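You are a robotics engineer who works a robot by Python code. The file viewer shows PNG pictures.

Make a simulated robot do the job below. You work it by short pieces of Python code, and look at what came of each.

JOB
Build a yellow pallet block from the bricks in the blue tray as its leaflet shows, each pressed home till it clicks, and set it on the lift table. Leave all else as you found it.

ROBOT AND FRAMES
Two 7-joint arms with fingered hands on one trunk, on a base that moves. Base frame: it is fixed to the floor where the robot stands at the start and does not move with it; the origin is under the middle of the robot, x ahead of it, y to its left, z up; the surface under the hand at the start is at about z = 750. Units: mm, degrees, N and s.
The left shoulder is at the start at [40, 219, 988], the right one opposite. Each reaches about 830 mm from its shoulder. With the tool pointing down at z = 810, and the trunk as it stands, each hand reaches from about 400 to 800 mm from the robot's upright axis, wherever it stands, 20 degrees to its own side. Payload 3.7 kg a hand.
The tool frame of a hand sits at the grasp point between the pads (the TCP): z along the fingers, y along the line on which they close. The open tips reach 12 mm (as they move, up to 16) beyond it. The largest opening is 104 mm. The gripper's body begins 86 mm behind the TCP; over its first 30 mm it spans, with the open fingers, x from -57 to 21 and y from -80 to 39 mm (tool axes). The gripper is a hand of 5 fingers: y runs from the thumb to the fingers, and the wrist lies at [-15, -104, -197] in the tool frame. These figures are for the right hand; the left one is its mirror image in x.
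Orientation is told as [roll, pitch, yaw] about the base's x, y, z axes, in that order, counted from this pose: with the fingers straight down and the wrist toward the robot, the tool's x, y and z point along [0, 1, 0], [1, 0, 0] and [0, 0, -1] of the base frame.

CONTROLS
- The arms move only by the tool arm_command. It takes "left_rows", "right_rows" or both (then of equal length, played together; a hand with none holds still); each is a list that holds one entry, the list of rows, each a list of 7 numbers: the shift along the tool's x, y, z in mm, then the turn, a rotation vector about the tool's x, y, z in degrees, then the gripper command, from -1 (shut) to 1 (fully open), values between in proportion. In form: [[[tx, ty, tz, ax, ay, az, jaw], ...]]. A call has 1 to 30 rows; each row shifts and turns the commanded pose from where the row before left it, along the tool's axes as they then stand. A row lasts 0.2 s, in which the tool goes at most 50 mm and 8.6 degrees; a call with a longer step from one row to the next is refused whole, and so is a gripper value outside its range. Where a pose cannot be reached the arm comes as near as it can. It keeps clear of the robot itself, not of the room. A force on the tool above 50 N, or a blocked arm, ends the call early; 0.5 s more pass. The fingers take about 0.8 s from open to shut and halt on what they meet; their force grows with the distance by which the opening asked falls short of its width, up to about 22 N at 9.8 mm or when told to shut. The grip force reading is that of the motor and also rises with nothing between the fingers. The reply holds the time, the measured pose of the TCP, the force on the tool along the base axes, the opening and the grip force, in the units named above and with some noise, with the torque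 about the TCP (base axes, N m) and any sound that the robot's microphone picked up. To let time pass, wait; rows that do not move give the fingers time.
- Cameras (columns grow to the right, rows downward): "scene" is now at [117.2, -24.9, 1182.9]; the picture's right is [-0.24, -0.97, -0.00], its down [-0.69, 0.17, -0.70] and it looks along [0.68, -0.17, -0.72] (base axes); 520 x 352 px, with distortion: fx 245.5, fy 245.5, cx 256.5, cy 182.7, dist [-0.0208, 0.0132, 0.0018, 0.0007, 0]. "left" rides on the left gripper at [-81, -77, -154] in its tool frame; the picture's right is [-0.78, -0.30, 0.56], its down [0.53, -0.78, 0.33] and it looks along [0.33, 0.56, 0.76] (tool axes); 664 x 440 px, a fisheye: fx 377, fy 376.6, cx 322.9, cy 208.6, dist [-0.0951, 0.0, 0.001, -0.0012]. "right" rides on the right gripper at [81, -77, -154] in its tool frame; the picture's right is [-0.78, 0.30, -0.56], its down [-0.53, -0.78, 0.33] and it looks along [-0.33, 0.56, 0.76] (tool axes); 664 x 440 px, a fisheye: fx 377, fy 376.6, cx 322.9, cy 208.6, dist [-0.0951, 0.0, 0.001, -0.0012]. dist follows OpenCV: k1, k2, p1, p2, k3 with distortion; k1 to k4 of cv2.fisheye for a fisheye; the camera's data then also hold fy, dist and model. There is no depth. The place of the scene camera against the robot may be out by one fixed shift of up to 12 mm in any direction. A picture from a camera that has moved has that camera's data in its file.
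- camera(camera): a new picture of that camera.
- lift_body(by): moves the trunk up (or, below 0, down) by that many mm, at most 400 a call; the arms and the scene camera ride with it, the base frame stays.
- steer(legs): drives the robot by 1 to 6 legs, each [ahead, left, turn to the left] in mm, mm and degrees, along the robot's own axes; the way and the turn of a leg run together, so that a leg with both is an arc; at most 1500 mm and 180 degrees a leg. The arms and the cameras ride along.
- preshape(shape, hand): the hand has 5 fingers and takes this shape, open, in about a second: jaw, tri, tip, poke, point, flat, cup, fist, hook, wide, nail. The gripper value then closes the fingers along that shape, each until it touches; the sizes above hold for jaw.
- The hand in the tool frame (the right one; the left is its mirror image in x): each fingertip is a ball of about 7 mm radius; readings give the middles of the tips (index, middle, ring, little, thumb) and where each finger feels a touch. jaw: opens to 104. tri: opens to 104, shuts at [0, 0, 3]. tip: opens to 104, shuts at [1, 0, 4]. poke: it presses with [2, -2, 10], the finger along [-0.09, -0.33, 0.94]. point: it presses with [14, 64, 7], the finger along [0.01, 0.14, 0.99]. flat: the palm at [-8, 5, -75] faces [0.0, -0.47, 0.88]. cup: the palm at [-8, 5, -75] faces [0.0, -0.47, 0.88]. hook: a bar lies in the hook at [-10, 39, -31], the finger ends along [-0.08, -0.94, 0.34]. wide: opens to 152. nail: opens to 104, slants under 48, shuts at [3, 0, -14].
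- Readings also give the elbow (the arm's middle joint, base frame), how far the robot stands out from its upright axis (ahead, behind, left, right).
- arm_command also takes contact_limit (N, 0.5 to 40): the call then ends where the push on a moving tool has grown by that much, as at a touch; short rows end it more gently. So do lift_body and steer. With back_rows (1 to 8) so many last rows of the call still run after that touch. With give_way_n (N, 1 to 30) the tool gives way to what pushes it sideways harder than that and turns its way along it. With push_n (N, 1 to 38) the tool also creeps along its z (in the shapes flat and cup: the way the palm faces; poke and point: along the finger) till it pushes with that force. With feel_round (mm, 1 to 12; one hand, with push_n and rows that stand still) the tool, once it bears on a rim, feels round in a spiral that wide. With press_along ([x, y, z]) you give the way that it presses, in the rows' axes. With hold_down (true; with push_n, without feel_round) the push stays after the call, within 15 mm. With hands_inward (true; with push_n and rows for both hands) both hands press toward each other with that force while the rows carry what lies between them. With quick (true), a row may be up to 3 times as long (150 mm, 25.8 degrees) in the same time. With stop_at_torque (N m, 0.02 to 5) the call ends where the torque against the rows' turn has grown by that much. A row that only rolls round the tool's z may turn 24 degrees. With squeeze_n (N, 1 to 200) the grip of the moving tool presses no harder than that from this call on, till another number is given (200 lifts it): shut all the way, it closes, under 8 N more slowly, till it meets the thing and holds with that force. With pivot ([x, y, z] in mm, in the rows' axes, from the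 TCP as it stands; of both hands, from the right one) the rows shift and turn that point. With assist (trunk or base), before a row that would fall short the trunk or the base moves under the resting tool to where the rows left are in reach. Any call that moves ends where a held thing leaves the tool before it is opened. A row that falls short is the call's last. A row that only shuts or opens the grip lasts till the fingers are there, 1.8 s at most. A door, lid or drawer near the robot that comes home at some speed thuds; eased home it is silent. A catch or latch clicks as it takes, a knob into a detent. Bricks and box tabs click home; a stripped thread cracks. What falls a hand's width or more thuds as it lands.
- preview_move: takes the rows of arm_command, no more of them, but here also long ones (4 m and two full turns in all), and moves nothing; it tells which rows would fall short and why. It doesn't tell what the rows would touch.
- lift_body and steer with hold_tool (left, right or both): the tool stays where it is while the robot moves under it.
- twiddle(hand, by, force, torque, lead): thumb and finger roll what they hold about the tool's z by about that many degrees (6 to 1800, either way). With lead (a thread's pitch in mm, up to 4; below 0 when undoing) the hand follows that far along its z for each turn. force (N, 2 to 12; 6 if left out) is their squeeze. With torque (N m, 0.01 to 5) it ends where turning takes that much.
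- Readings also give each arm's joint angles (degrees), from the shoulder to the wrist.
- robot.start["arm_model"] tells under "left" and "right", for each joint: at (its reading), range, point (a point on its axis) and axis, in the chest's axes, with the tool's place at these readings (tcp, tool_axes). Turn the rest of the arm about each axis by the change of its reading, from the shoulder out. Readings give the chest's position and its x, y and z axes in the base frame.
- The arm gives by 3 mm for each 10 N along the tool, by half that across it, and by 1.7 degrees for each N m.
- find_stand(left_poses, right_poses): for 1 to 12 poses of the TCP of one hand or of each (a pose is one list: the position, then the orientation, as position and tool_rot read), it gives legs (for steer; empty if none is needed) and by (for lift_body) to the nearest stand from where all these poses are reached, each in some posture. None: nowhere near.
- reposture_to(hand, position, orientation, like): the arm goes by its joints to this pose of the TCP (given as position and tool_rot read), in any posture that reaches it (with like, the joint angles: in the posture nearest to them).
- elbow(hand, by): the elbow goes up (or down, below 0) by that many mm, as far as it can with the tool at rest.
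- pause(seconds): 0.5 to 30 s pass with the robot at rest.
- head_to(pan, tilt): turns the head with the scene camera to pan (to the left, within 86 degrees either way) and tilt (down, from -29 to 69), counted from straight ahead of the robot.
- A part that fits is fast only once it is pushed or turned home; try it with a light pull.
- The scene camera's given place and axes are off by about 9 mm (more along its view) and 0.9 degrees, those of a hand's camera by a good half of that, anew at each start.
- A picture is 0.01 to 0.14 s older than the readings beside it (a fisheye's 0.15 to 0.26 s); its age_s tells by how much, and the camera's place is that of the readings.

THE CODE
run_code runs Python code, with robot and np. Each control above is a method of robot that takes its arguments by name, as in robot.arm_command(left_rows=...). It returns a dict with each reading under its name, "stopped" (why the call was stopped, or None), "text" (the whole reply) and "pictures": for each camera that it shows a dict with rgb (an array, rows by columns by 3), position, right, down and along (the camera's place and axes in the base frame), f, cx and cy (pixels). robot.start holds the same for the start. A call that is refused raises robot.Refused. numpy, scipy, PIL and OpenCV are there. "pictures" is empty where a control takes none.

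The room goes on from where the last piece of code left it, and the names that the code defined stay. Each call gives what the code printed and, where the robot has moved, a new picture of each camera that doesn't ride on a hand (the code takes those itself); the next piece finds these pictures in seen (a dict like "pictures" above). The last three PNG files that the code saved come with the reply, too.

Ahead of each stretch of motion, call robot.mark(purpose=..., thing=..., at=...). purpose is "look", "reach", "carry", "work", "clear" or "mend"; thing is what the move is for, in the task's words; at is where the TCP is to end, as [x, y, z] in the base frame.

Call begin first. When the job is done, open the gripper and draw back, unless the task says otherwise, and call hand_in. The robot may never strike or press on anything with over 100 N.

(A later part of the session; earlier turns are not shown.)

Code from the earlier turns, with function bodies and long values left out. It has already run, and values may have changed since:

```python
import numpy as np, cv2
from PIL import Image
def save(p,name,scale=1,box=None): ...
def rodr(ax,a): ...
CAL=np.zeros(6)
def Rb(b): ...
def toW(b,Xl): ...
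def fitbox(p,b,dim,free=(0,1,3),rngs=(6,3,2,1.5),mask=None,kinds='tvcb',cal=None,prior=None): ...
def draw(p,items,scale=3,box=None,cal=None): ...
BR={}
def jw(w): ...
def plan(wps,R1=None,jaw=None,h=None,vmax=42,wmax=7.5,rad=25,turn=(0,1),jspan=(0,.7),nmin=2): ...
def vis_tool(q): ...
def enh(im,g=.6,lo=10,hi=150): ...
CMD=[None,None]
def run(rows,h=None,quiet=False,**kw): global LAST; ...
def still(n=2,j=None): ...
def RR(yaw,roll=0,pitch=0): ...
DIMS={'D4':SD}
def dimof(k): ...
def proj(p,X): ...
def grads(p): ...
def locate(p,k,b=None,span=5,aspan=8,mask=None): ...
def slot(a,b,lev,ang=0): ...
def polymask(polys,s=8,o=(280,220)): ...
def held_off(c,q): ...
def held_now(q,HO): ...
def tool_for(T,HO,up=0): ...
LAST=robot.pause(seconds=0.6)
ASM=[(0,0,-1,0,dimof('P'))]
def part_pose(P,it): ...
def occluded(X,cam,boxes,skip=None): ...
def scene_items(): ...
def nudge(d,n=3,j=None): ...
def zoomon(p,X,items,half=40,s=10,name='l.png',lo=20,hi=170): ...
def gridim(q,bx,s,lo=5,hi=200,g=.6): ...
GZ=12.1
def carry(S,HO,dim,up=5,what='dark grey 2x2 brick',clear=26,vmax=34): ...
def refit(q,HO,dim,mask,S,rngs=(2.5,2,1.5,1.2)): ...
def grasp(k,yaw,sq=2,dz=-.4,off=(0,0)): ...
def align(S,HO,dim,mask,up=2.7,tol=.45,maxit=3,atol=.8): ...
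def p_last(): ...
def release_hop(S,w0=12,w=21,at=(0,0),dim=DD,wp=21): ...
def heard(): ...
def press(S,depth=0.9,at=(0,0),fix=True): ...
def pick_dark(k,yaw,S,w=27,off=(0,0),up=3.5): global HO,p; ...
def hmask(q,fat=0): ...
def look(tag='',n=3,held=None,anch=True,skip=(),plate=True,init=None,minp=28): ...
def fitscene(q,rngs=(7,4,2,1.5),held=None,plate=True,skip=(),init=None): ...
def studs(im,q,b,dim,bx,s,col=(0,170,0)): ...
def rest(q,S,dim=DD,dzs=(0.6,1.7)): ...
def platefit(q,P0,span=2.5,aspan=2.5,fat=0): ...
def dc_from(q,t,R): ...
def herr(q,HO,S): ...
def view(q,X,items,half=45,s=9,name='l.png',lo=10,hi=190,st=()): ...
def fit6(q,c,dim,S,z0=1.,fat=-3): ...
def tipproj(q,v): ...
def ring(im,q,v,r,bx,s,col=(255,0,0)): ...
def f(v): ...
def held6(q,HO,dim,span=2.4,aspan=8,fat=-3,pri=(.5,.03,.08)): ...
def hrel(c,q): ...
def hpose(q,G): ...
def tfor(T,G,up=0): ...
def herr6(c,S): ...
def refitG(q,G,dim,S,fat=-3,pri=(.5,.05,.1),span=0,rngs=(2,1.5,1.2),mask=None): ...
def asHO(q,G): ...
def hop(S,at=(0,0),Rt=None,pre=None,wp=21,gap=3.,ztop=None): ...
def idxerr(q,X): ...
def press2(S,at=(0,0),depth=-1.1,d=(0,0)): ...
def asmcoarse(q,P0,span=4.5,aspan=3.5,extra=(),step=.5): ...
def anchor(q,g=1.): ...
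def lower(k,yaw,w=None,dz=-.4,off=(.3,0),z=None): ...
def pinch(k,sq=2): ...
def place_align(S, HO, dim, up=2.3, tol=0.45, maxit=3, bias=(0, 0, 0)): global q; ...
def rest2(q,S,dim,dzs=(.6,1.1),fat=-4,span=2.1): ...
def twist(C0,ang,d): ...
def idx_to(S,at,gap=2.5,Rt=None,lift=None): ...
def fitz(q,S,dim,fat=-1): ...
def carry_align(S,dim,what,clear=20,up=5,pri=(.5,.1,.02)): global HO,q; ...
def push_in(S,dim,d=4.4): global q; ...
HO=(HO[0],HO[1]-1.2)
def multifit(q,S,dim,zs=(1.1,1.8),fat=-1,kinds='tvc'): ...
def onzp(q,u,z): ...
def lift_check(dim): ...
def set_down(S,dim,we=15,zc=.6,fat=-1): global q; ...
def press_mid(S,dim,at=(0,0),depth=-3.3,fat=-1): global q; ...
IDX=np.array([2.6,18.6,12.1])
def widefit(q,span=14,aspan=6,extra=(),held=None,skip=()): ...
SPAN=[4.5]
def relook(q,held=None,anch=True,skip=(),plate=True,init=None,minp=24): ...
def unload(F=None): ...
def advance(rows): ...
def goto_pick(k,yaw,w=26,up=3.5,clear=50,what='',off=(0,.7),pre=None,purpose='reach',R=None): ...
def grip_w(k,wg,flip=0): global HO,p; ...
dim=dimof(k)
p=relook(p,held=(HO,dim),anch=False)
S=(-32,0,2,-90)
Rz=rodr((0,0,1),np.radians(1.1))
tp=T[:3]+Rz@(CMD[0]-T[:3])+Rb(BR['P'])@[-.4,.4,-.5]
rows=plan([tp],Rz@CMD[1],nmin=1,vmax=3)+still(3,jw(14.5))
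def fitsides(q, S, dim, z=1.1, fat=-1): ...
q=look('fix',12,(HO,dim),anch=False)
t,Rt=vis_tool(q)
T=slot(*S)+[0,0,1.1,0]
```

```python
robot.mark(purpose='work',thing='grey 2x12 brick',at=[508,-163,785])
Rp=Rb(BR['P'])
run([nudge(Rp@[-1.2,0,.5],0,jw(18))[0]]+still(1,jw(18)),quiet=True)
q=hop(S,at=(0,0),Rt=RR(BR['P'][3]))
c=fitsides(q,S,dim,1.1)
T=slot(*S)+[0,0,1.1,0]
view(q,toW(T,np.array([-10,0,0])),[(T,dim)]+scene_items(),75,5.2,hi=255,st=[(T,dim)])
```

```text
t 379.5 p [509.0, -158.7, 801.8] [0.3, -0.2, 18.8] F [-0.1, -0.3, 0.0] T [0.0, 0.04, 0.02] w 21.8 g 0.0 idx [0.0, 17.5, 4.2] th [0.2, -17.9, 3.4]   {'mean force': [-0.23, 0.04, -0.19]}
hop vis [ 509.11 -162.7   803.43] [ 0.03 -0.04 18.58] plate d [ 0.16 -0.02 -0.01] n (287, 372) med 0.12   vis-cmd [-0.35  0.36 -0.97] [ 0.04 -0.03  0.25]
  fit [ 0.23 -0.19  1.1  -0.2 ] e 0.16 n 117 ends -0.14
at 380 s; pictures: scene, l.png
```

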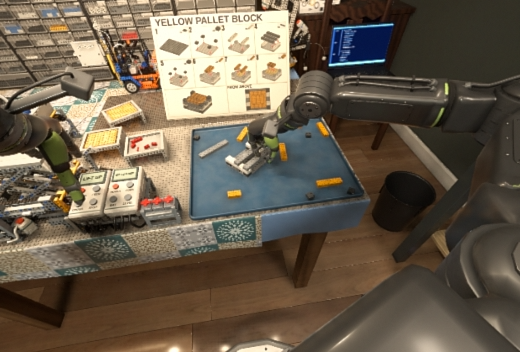

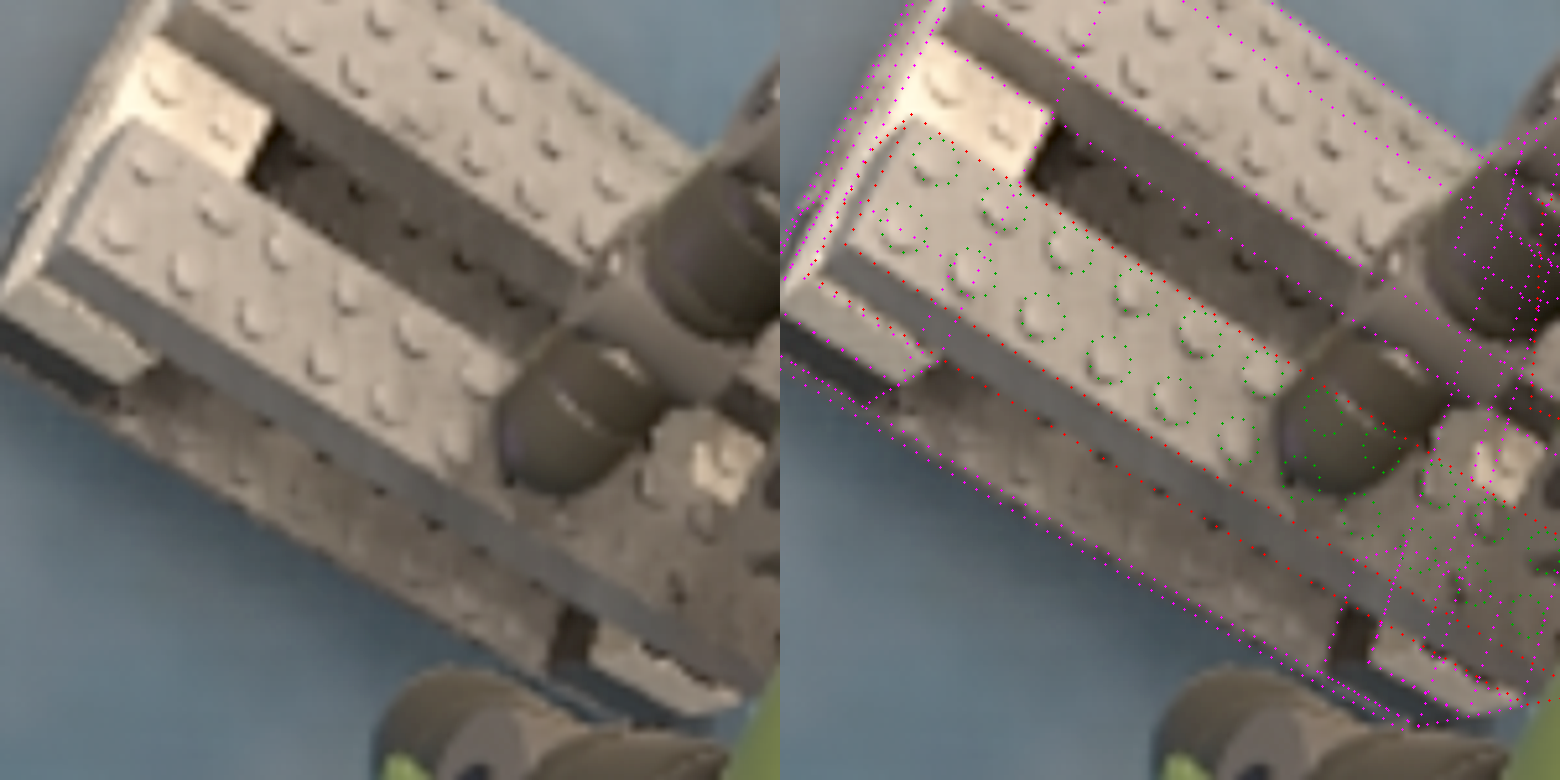

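```python
def press3(S,dim,at=(0,0),depth=-6.5,back=3.6,start=-.8,fat=-1):
    global q
    X=toW(slot(*S),np.array([at[0],at[1],9.6])); y=CMD[1][:,1]*[1,1,0]
    d=X+y*start-(CMD[0]+CMD[1]@IDX); d[2]=0
    zc=X[2]+1.1+1.2+12.1; z0=CMD[0][2]; z1=X[2]+depth
    rows=[nudge(d+[0,0,(zc+.6-z0)],0)[0]]; tot=zc+.6-z1
    for f in (.14,.2,.21,.18,.13,.09,.05): rows.append(nudge(np.array([0,0,-tot*f])-y*back*f,0)[0])
    run(rows+still(2)); ok=bool(heard()); print('click',ok)
    q=look('pressed',8,anch=False); c=fitz(q,S,dim,fat)
    T=slot(*S); view(q,T,[(T,dim)]+scene_items(),90 if dim[0]>40 else 45,4.4 if dim[0]>40 else 8.8,hi=255); return ok
ok=press3(S,dim)
```

```text
t 382.0 p [507.5, -159.3, 797.5] [0.0, -2.1, 18.8] F [-0.1, -3.2, 26.5] T [0.18, -0.39, -0.06] w 20.6 g 0.0 idx [-0.3, 14.9, 3.9] th [0.2, -17.9, 3.4]   {'mean force': [0.68, -3.06, 26.58], 'touch': [[2.5, 16.9, 11.8], None, None, None, None]}
click False
pressed vis [ 509.82 -163.64  798.83] [-0.15 -2.2  18.47] plate d [-0.03  0.02 -0.02] n (286, 384) med 0.14 
  fitz z 0.85 tilt [ 5.97 -0.04] e 0.16 118
at 382 s; pictures: scene, l.png
```

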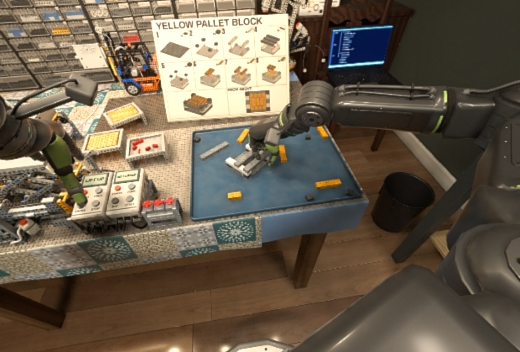

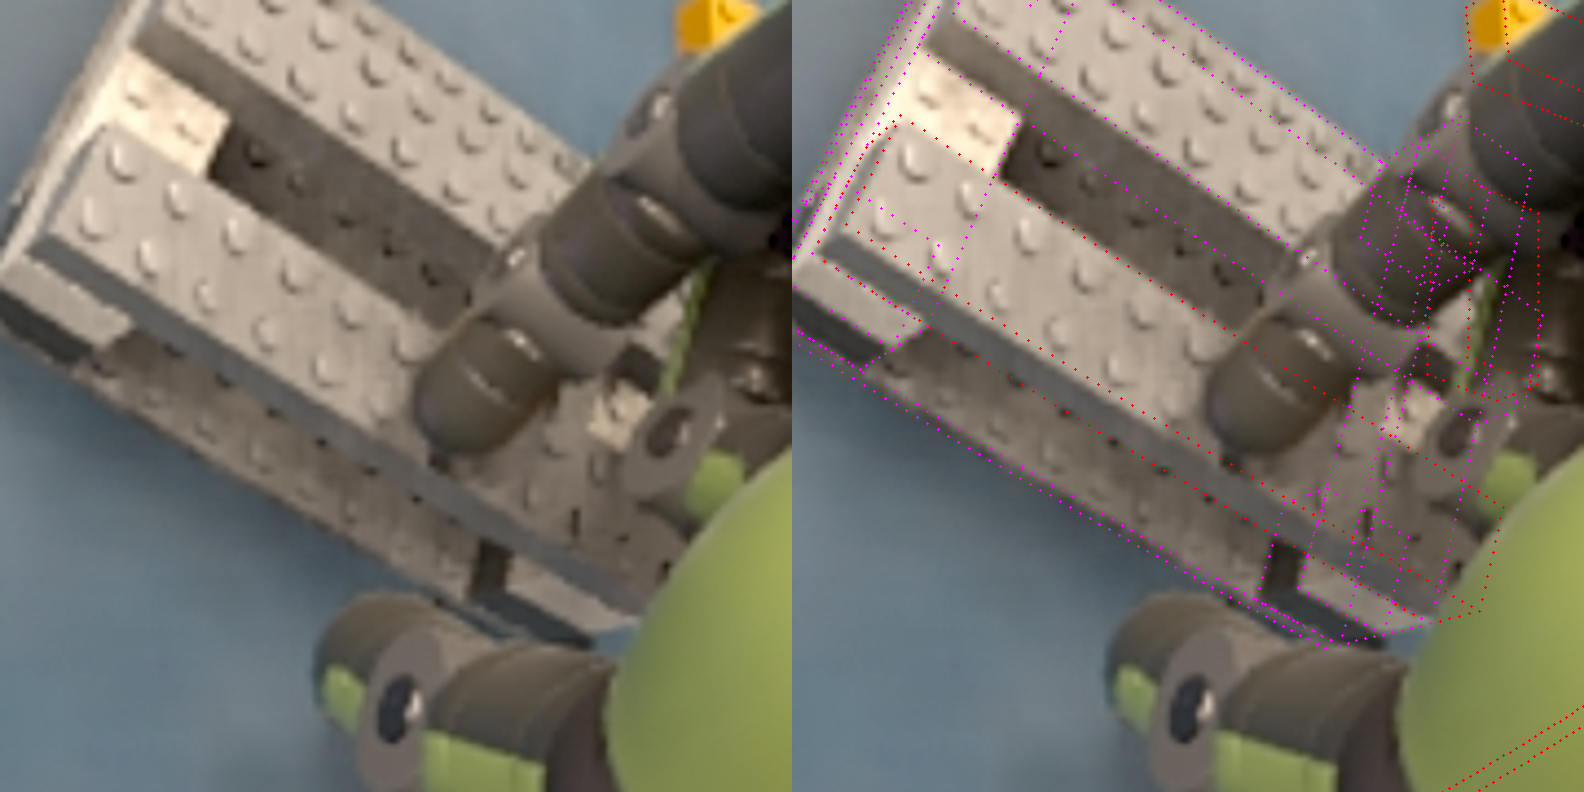

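```python
Rp=Rb(BR['P'])
run([nudge(Rp@[1.3,0,-.8],0)[0],nudge(Rp@[1.3,0,-.8],0)[0],nudge(Rp@[1.,0,-.4],0)[0]]+still(2))
q=look('pressed',8,anch=False); c=fitz(q,S,dim)
```

```text
t 383.5 p [508.3, -159.9, 796.6] [0.0, -2.2, 18.8] F [-3.9, -3.9, 30.2] T [0.17, -0.42, -0.03] w 21.3 g 0.1 idx [0.1, 14.5, 2.7] th [0.2, -17.9, 3.4]  ['heard: click'] {'mean force': [-2.93, -4.46, 29.24], 'touch': [[3.4, 16.1, 11.9], None, None, None, None]}
pressed vis [ 511.18 -163.23  797.92] [-0.17 -2.23 18.47] plate d [ 0.04  0.03 -0.02] n (284, 378) med 0.14 
  fitz z 0.05 tilt [ 0.49 -0.04] e 0.17 125
at 383 s; pictures: scene
```

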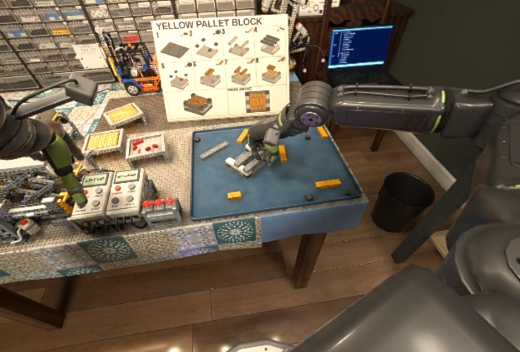

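```python
print(IDX,GZ,SPAN,DIMS)
r=robot.camera(camera='scene'); 
save(np.array(Image.fromarray(r['pictures']['scene']['rgb']).resize((1560,1056),Image.BICUBIC)),'s.png')
```

```text
[ 2.6 18.6 12.1] 12.1 [4.5] {}
at 383 s; pictures: s.png
```

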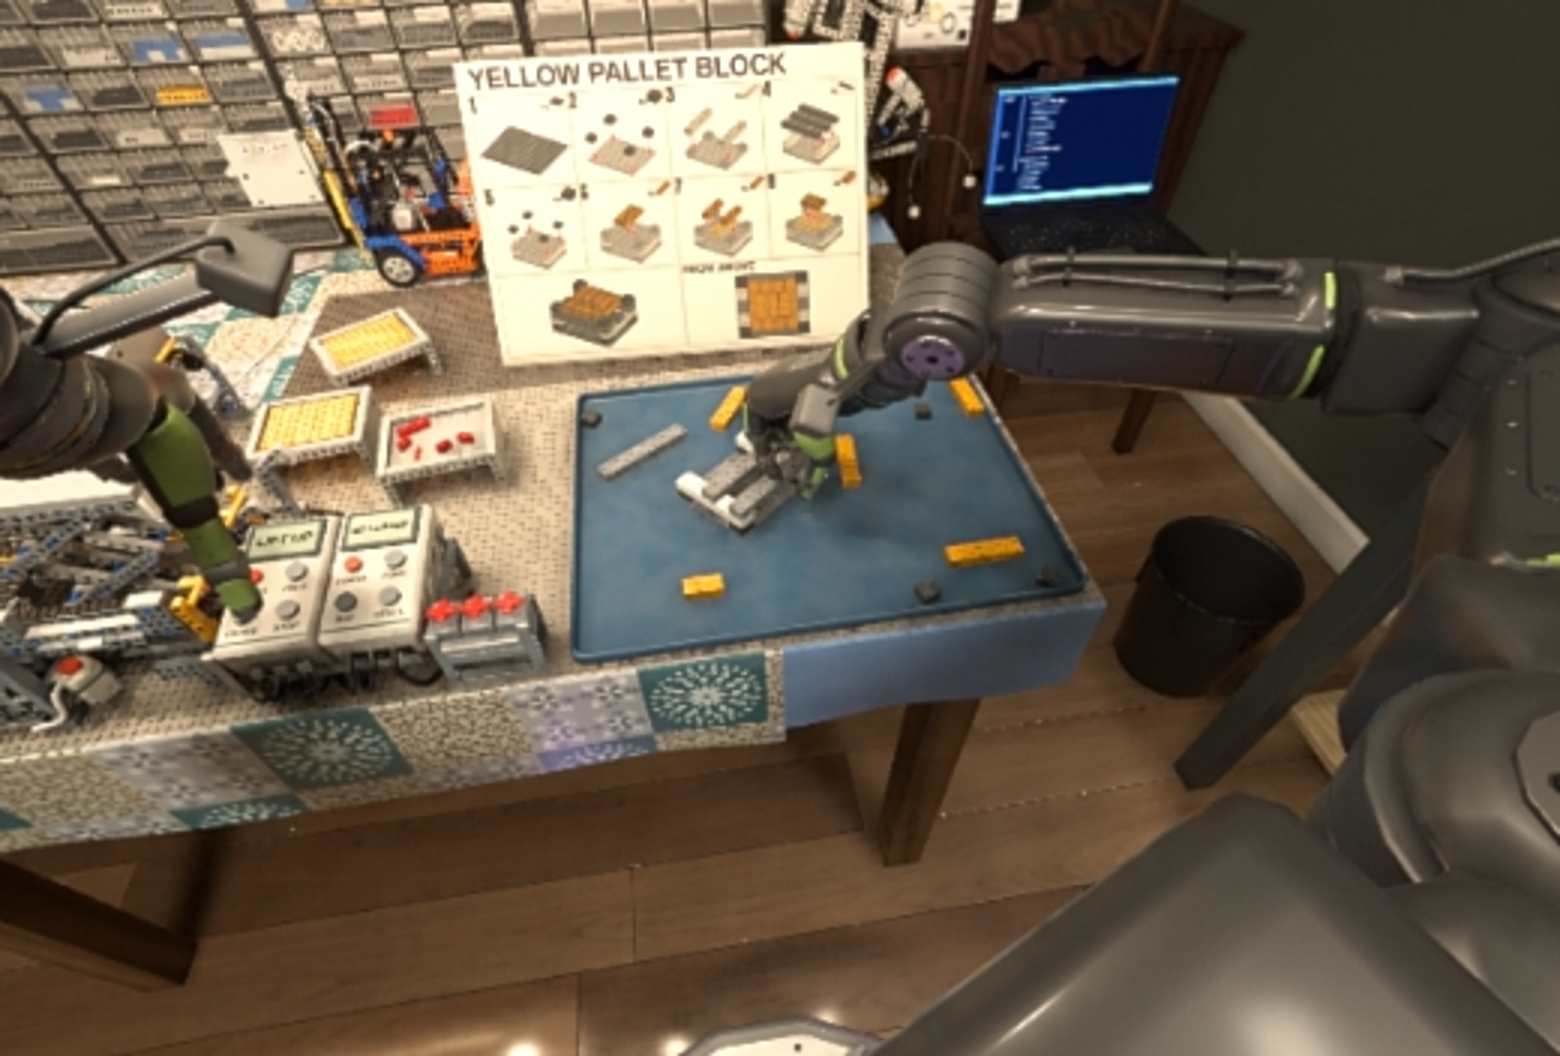

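```python
ASM.append((-32,0,2,-90,dimof('G3')))
k='G1'; dim=dimof(k); S=(32,0,2,-90); what='grey 2x12 brick'
print(LAST['right_mean force'])
p=goto_pick(k,11,what=what,pre=unload())
view(p,BR[k],[(BR[k],dim)]+scene_items(),110,3.6,hi=255)
```

```text
[-2.93, -4.46, 29.24]
 [0.56, 0.21, -0.24]
at G1 vis [652.21 -83.75 770.58] [-0.3   0.19 10.75] plate d [-0. -0. -0.] n (61, 71) med 0.15 (plate kept)  vis-cmd [ 0.97 -0.76 -0.62] [-0.33  0.13 -0.25]
G1 at [651.57 -82.83 755.6  -78.58] moved [ 0.38 -0.14 -0.1 ] score 8.6 err 0.11 n 117
at 387 s; pictures: scene, l.png
```

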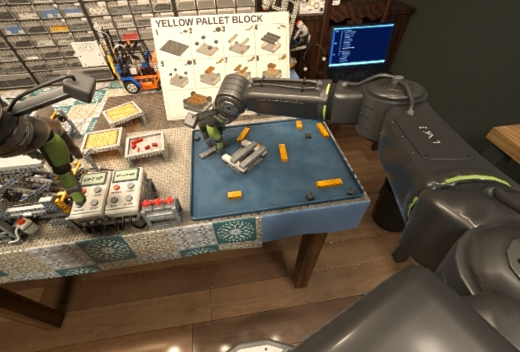

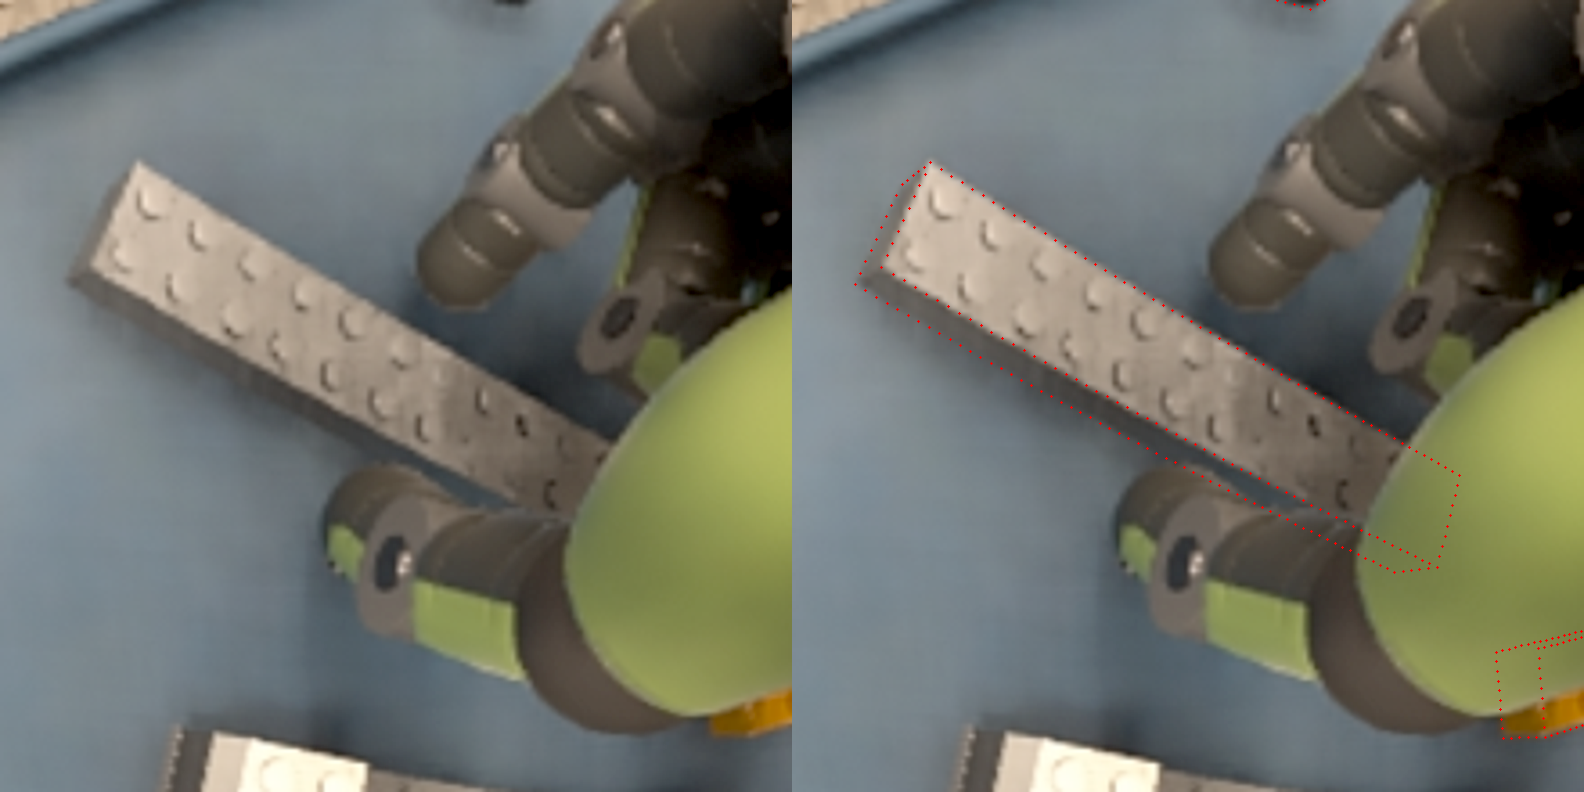

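```python
lower(k,BR[k][3]+89.3,dz=-1.5,off=(.3,0)); print(LAST['right_mean force'])
c=grip_w(k,10.5)
SPAN[0]=12; p=relook(p,held=(HO,dim),anch=False)
print(BR['P'])
view(p,BR['P'],scene_items(),110,3.6,hi=255)
```

```text
[0.22, 0.49, 1.15]
t 390.0 p [649.2, -79.4, 766.4] [0.4, -0.2, 11.3] F [0.3, 0.2, 0.2] T [0.01, -0.01, -0.01] w 11.9 g 4.0 idx [0.7, 11.1, 4.4] th [-0.1, -15.4, 2.9]   {'mean force': [0.24, 0.17, 1.18], 'touch': [[0.8, 7.2, 4.5], None, None, None, [0.2, -10.0, 3.0]]}
g vis [651.42 -84.2  767.33] [ 0.19 -0.26 10.85] plate d [-0. -0. -0.] n (94, 72) med 0.13 (plate kept)
grip [ 1.84 -1.72 11.73] -87.5 0.12 89
[wide d [-4.5  1.1 -4.6] score 2.9] g vis [651.24 -84.37 767.82] [ 0.39 -0.06 11.03] plate d [-3.32 -0.93 -1.47] n (94, 43) med 0.12 
[ 553.52268983 -145.5756309   755.6          16.80774066]
at 390 s; pictures: scene, r.png, l.png
```

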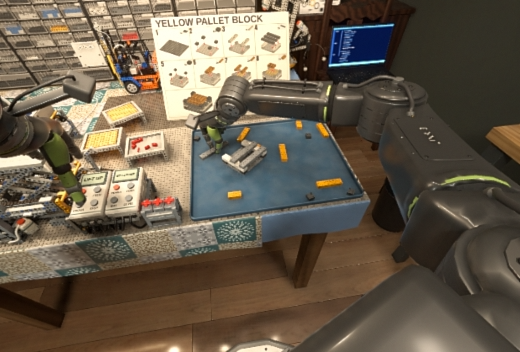

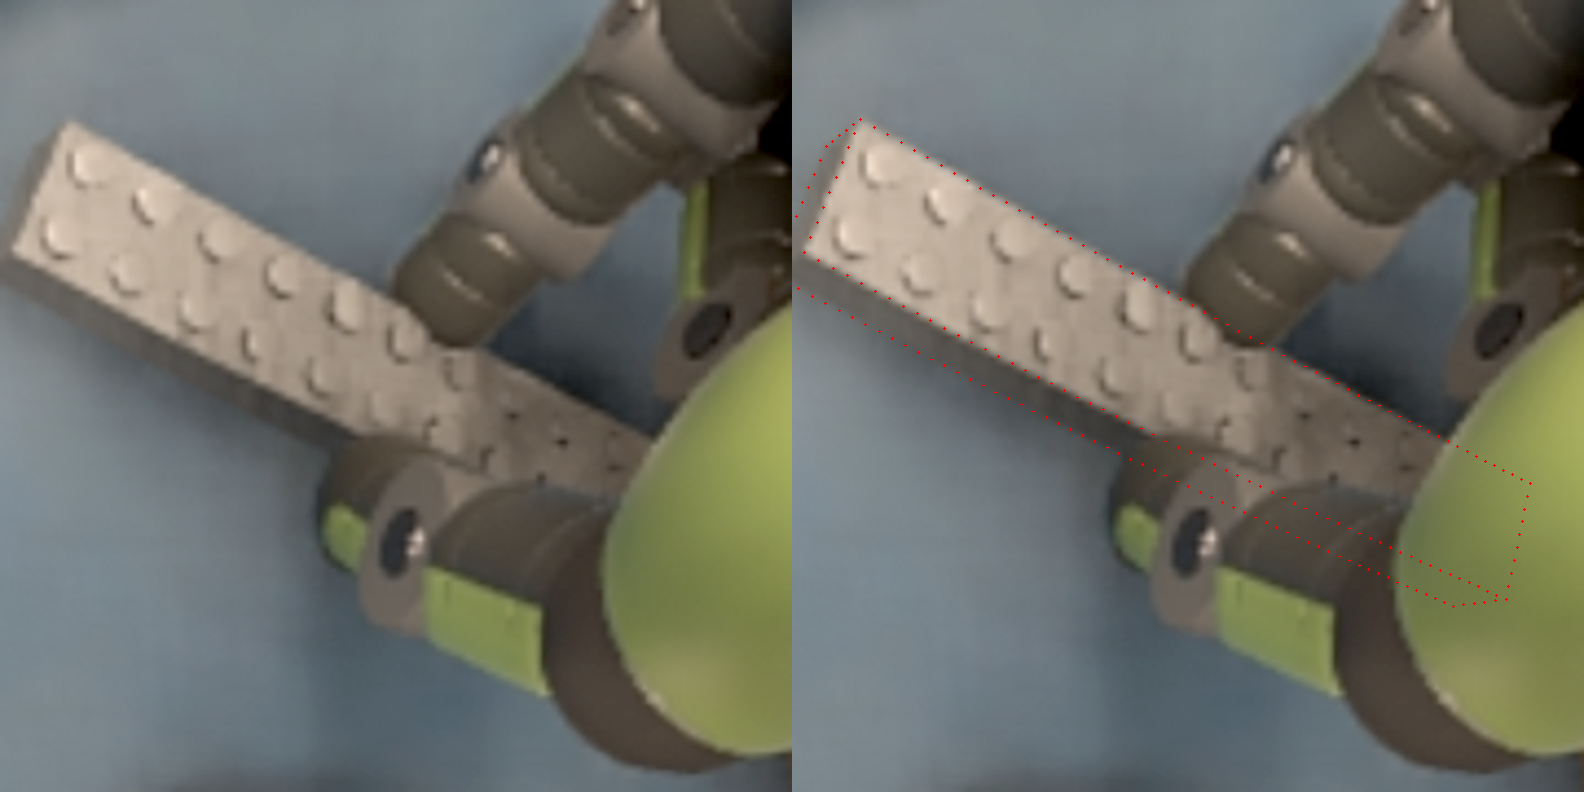

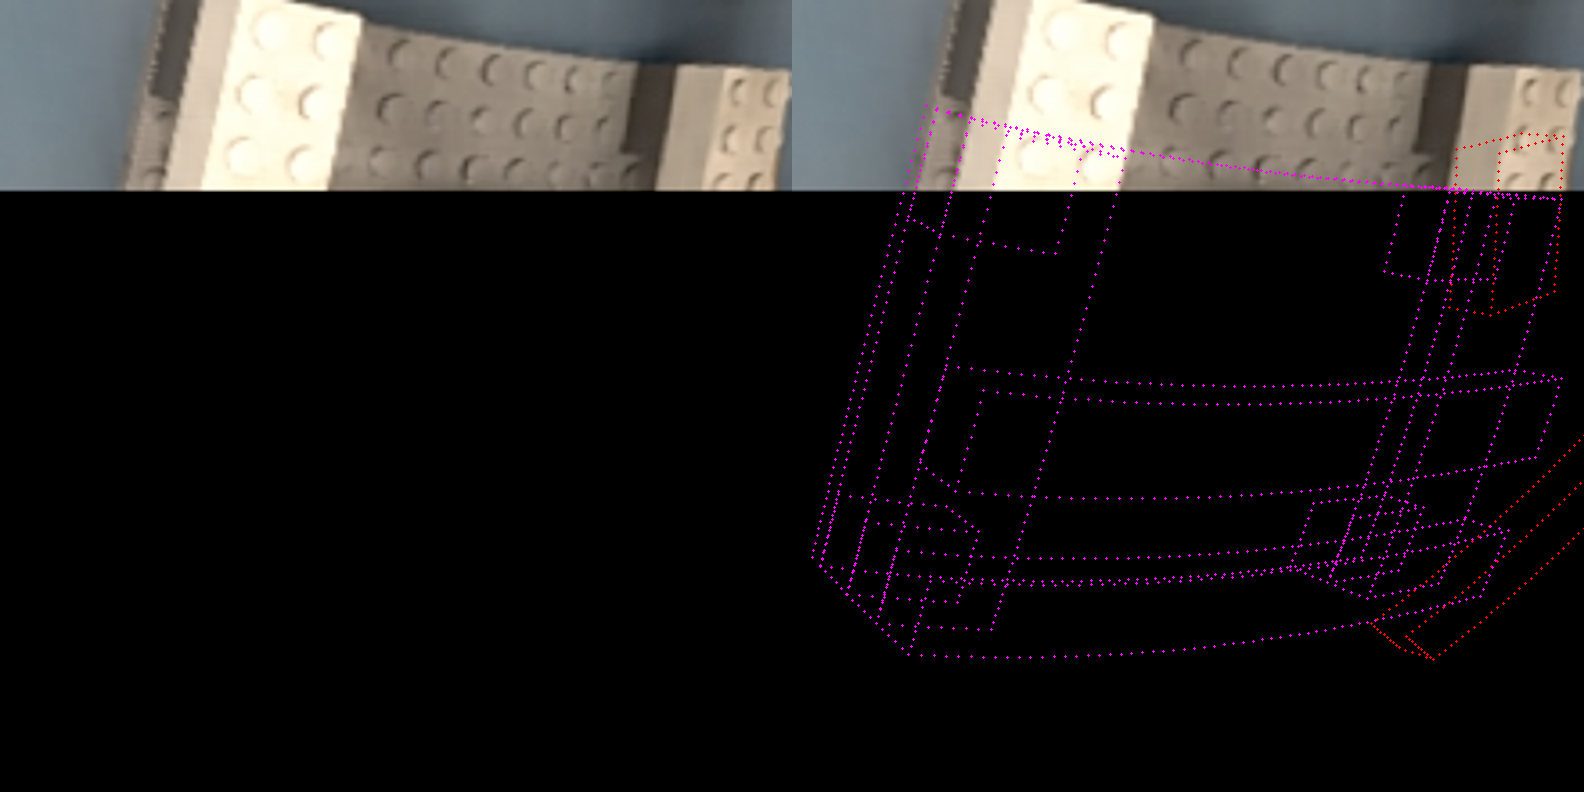

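```python
P0=BR['P'].copy()
BR['P']=P0+np.r_[Rb(P0)@[17,0,0],0]
widefit(p,span=8,aspan=6,held=(HO,dim))
print(LAST['right_gripper_force'],LAST['right_gripper_width'])
q=look('x',8,(HO,dim),anch=False)
print(LAST['right_gripper_force'],LAST['right_gripper_width'])
save(enh(draw(q,scene_items(),2.2,None,CAL+q['dc']),.7,10,255),'l.png')
```

```text
wide [ 573.09 -140.43  755.6    19.32] d [3.3 0.2 2.5] score 8.5 (83, 171) med 0.12
4.0 11.9
[wide d [-0.2 -0.5  0.3] score 9.1] x vis [651.27 -84.22 767.93] [ 0.29  0.05 10.99] plate d [ 0.19  0.46 -0.3 ] n (83, 171) med 0.12 
4.0 11.9
at 390 s; pictures: l.png
```

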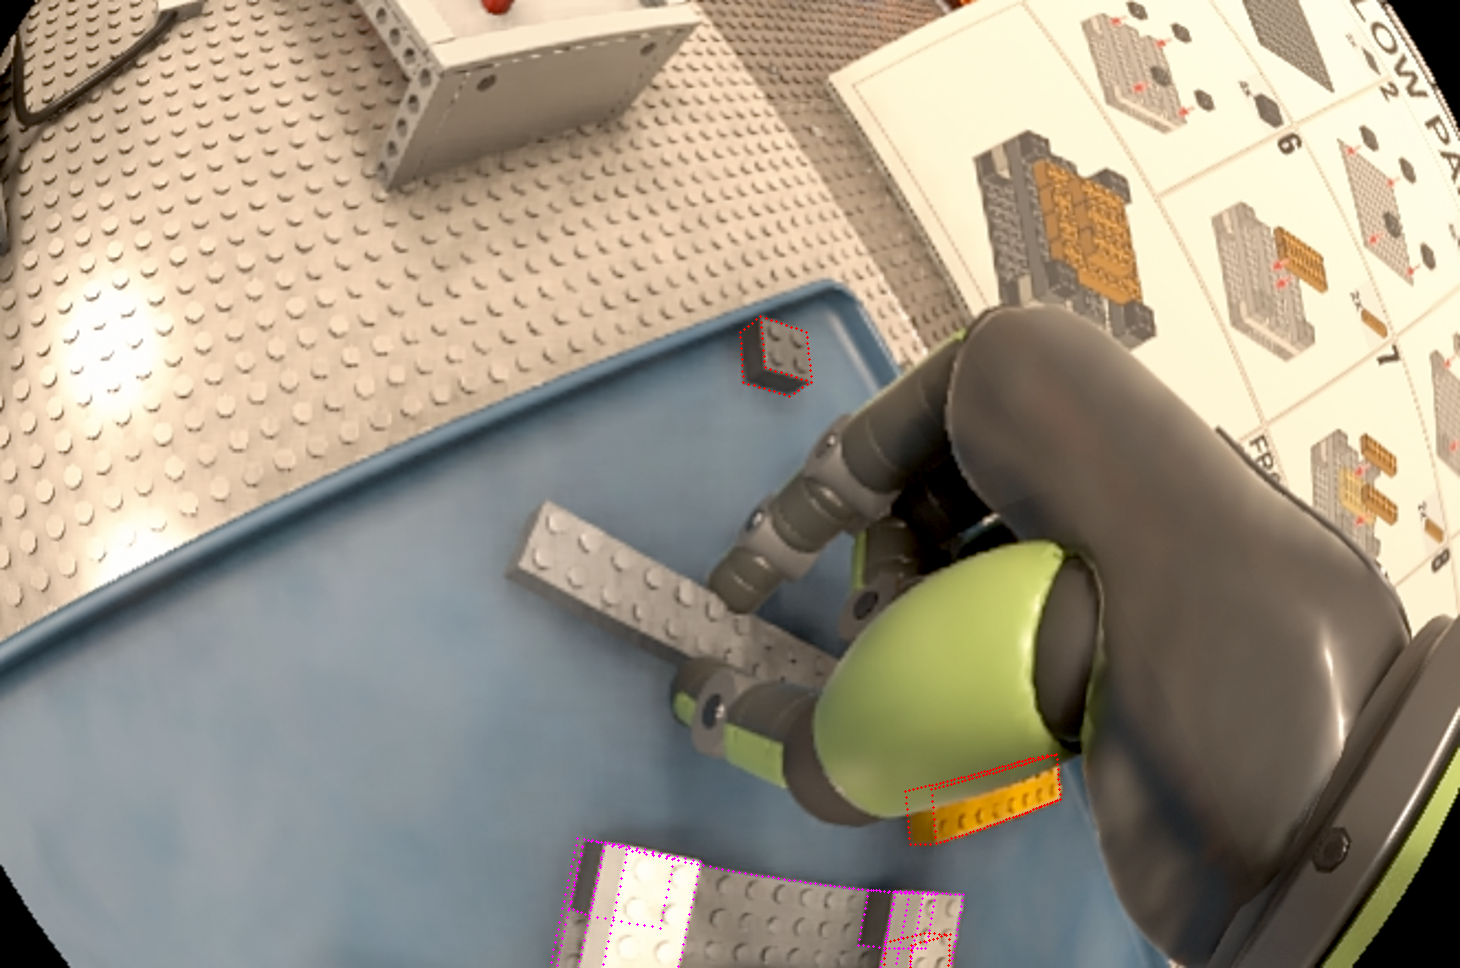

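```python
robot.mark(purpose='carry',thing=what,at=[round(x) for x in tool_for(slot(*S),HO,0)[0]])
run(still(2))
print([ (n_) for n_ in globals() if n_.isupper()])
```

```text
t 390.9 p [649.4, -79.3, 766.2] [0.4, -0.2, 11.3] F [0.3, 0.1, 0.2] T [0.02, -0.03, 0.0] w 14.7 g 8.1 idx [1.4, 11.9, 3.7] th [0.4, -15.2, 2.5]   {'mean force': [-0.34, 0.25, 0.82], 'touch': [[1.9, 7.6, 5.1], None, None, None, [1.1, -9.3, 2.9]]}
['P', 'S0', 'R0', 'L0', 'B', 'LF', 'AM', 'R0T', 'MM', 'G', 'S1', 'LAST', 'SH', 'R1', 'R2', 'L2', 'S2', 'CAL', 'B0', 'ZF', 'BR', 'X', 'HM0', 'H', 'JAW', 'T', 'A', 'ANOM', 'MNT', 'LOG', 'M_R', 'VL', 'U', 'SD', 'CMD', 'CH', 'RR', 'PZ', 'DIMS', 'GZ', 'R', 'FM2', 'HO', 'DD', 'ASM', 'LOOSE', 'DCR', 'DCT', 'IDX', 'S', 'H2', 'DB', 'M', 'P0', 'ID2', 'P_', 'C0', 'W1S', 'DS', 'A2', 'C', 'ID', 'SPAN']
at 391 s; pictures: scene
```

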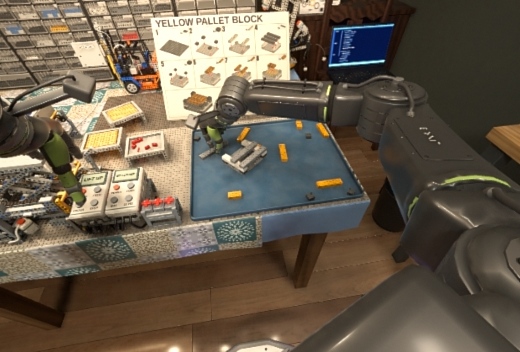

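```python
p=look('g',8,(HO,dim),anch=False)
c,h=held6(p,HO,dim,span=2.1,aspan=3,fat=-1,pri=(.5,.1,.02)); HO=h
if lift_check(dim):
    c=carry_align(S,dim,what,clear=22,up=6)
```

```text
g vis [651.41 -84.16 767.99] [ 0.32  0.05 10.96] plate d [ 0.02  0.04 -0.03] n (84, 172) med 0.12 
held [ 1.75 -1.64 11.8 ] -88.0 tilt [-0.6 -0.2] e 0.10 n 91
lift g 5.1 w 12.7 [[1.2, 5.9, 4.0], None, None, None, [-0.5, -10.3, 3.0]] None
t 394.3 p [603.8, -126.8, 795.6] [0.3, -0.2, 17.4] F [0.1, -1.3, -0.1] T [-0.01, -0.01, -0.05] w 11.9 g 4.6 idx [1.6, 10.8, 5.1] th [0.1, -15.3, 2.7]   {'mean force': [0.23, -0.04, 0.08], 'touch': [[1.2, 6.2, 3.9], None, None, None, [0.6, -10.1, 3.1]]}
hover vis [ 605.5  -131.57  797.46] [ 0.27 -0.17 17.09] plate d [-0.18  0.11  0.03] n (98, 444) med 0.10   vis-cmd [ 0.12 -0.57  1.66] [ 0.3  -0.09 -0.21]
held [ 1.49 -1.87 12.04] -89.6 tilt [-2.1 -1.2] e 0.18 n 88
[-0.13 -0.95  7.42 -1.85 -2.15 -1.18]
al vis [ 604.68 -131.89  792.61] [-0.23 -0.04 19.12] plate d [-0.37  0.02 -0.04] n (85, 454) med 0.10   vis-cmd [-0.68 -1.4  -0.13] [-0.21 -0.11  0.18]
   err [-0.76 -1.27  2.56  0.22] [0.11, -0.1, -0.22] 
al vis [ 604.48 -130.71  793.09] [-0.2   0.01 19.16] plate d [0.08 0.08 0.01] n (85, 433) med 0.09   vis-cmd [-0.5  -0.26  0.34] [-0.03  0.04  0.07]
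   err [-0.67 -0.14  3.04  0.24] [0.2, -0.09, -0.37] 
held [ 1.1  -2.01 12.03] -89.8 tilt [ 0.6 -2.6] e 0.09 n 84
[-0.81 -0.54  3.06  0.1   0.64 -2.57]
at 398 s; pictures: scene, l.png
```

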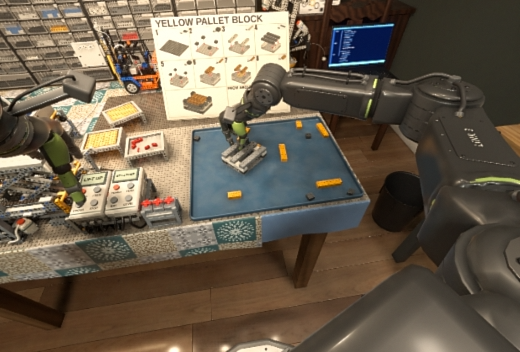

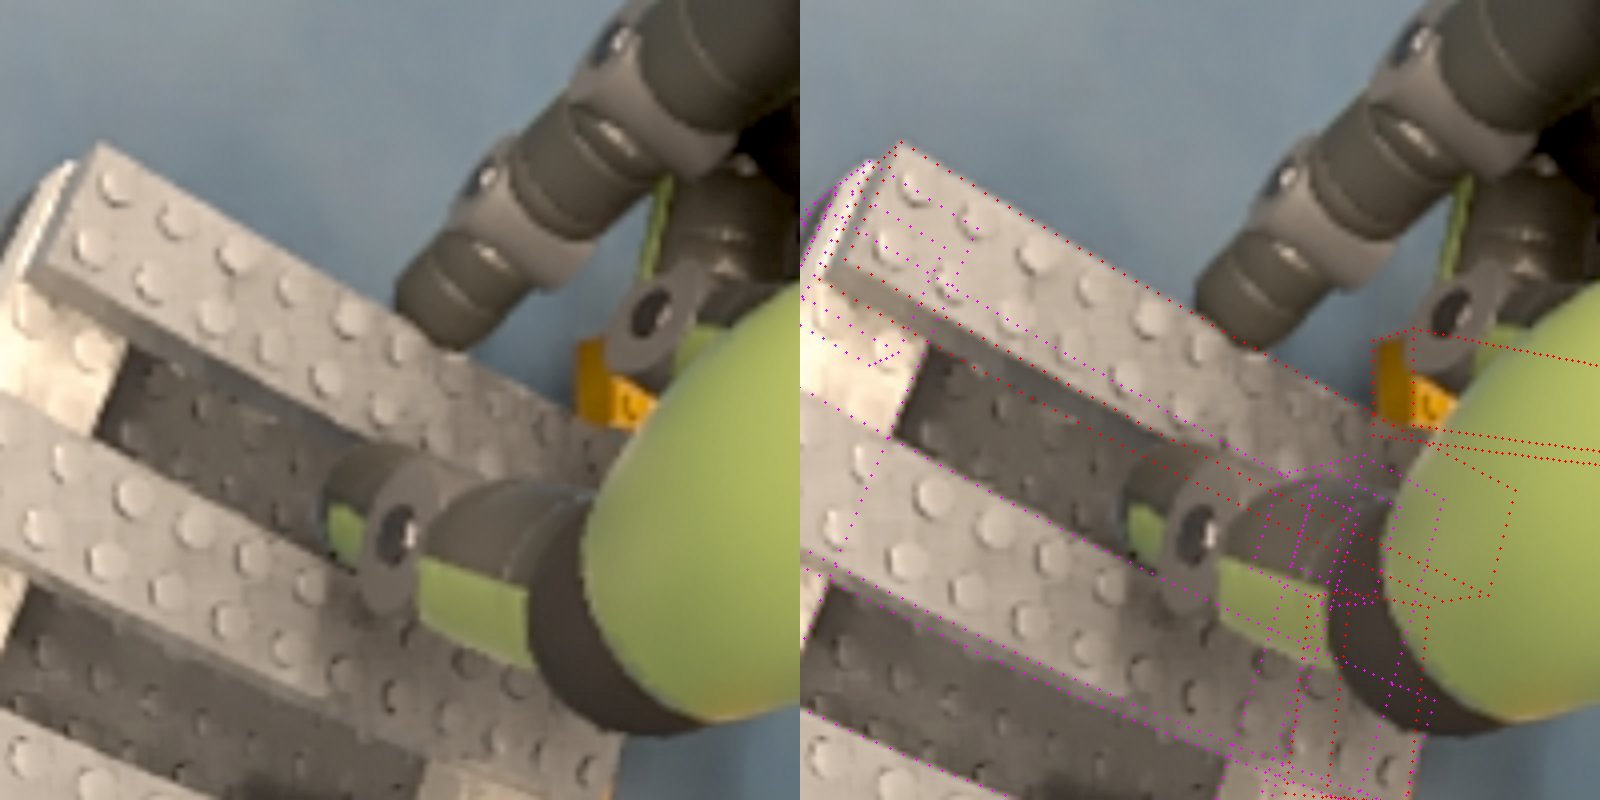

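```python
c=set_down(S,dim,we=15,zc=.6)
c=fitsides(q,S,dim,z=1.1)
T=slot(*S); view(q,T,[(T+[0,0,1.1,0],dim)],100,4,hi=255,st=[(T+[0,0,1.1,0],dim)])
```

```text
ease vis [ 605.16 -130.49  790.64] [-0.19  0.09 19.15] plate d [ 0.07 -0.05  0.01] n (85, 437) med 0.10 
F [0.36, 0.28, 0.97] hand err [-0.1  -0.28  0.61  0.15]
  multi [0.21 0.49 1.1  1.48] 0.18 66
  multi [-0.13  0.64  1.8   1.48] 0.12 65
  fit [0.22 0.38 1.1  1.47] e 0.21 n 88 ends 1.03
at 399 s; pictures: scene, l.png
```

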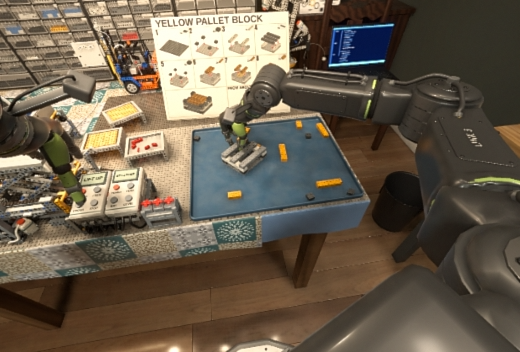

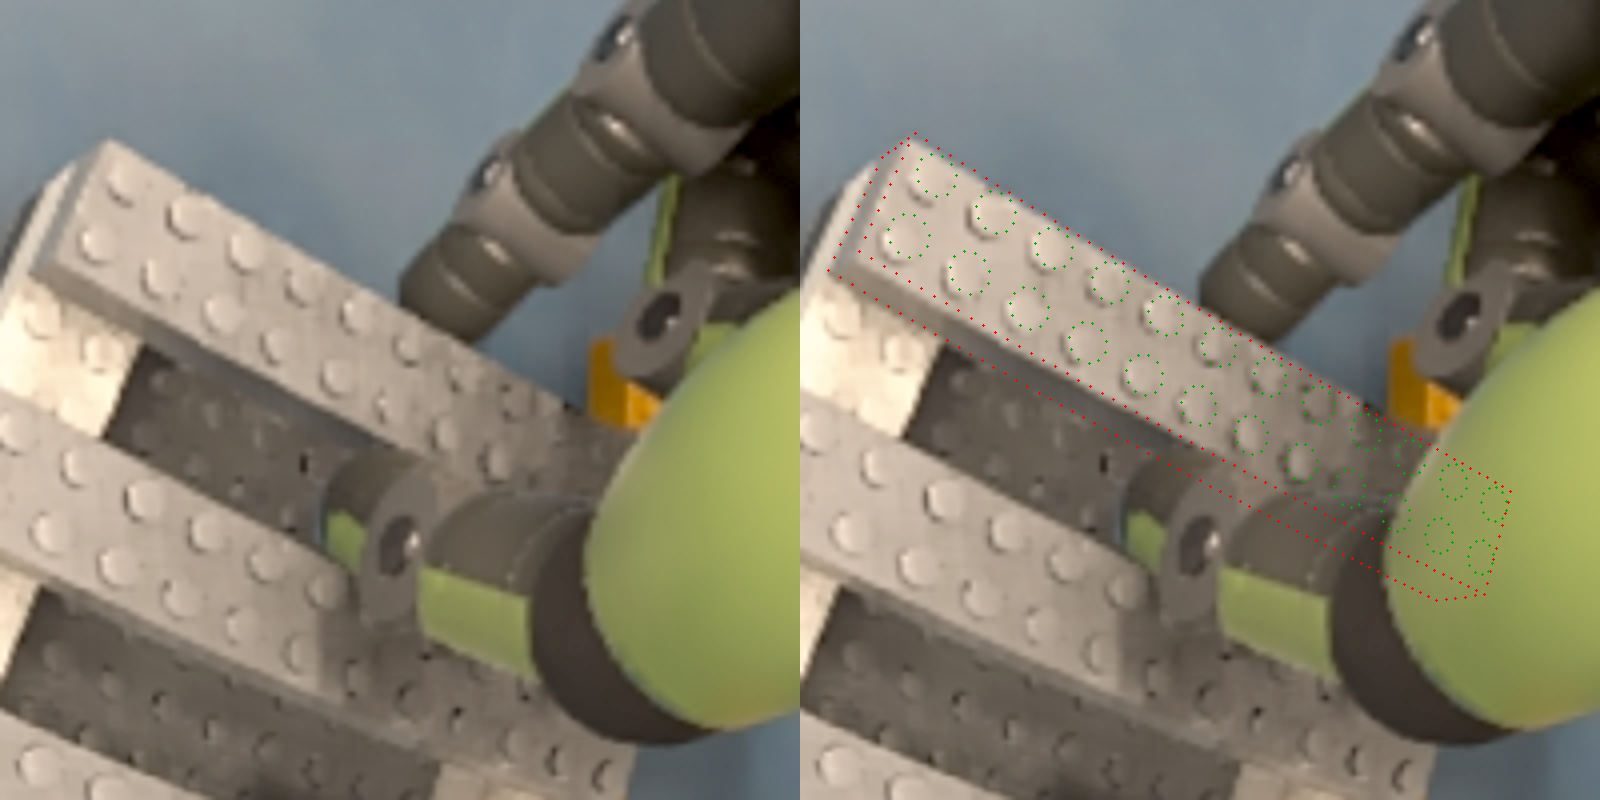

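```python
print(LAST['right_gripper_force'],LAST['right_gripper_width'],LAST['right_touch'])
robot.mark(purpose='work',thing=what,at=[round(x) for x in CMD[0]])
twist(c[:3].copy(),-1.8,(-.1,-.2,0))
q=look('tw',10,(HO,dim),anch=False); c=fitsides(q,S,dim,z=1.1); cs=multifit(q,S,dim)
T=slot(*S); view(q,T,[(T+[0,0,1.1,0],dim)],100,4,hi=255,st=[(T+[0,0,1.1,0],dim)])
```

```text
0.1 14.1 [None, None, None, None, [0.4, -21.2, 2.8]]
t 400.2 p [603.7, -125.3, 788.9] [0.1, 0.1, 17.9] F [0.7, 0.2, -0.6] T [-0.01, -0.02, 0.0] w 14.2 g 0.2 idx [1.0, 13.4, 4.6] th [-0.3, -18.0, 3.0]   {'mean force': [0.11, 0.19, -0.08]}
tw vis [ 605.   -129.96  790.97] [-0.01  0.13 17.46] plate d [ 0.02 -0.04  0.01] n (96, 428) med 0.09 
  fit [0.6  0.91 1.1  0.26] e 0.12 n 92 ends 0.18
  multi [0.61 0.88 1.1  0.26] 0.13 69
  multi [0.26 1.12 1.8  0.25] 0.16 69
at 400 s; pictures: scene, l.png
```

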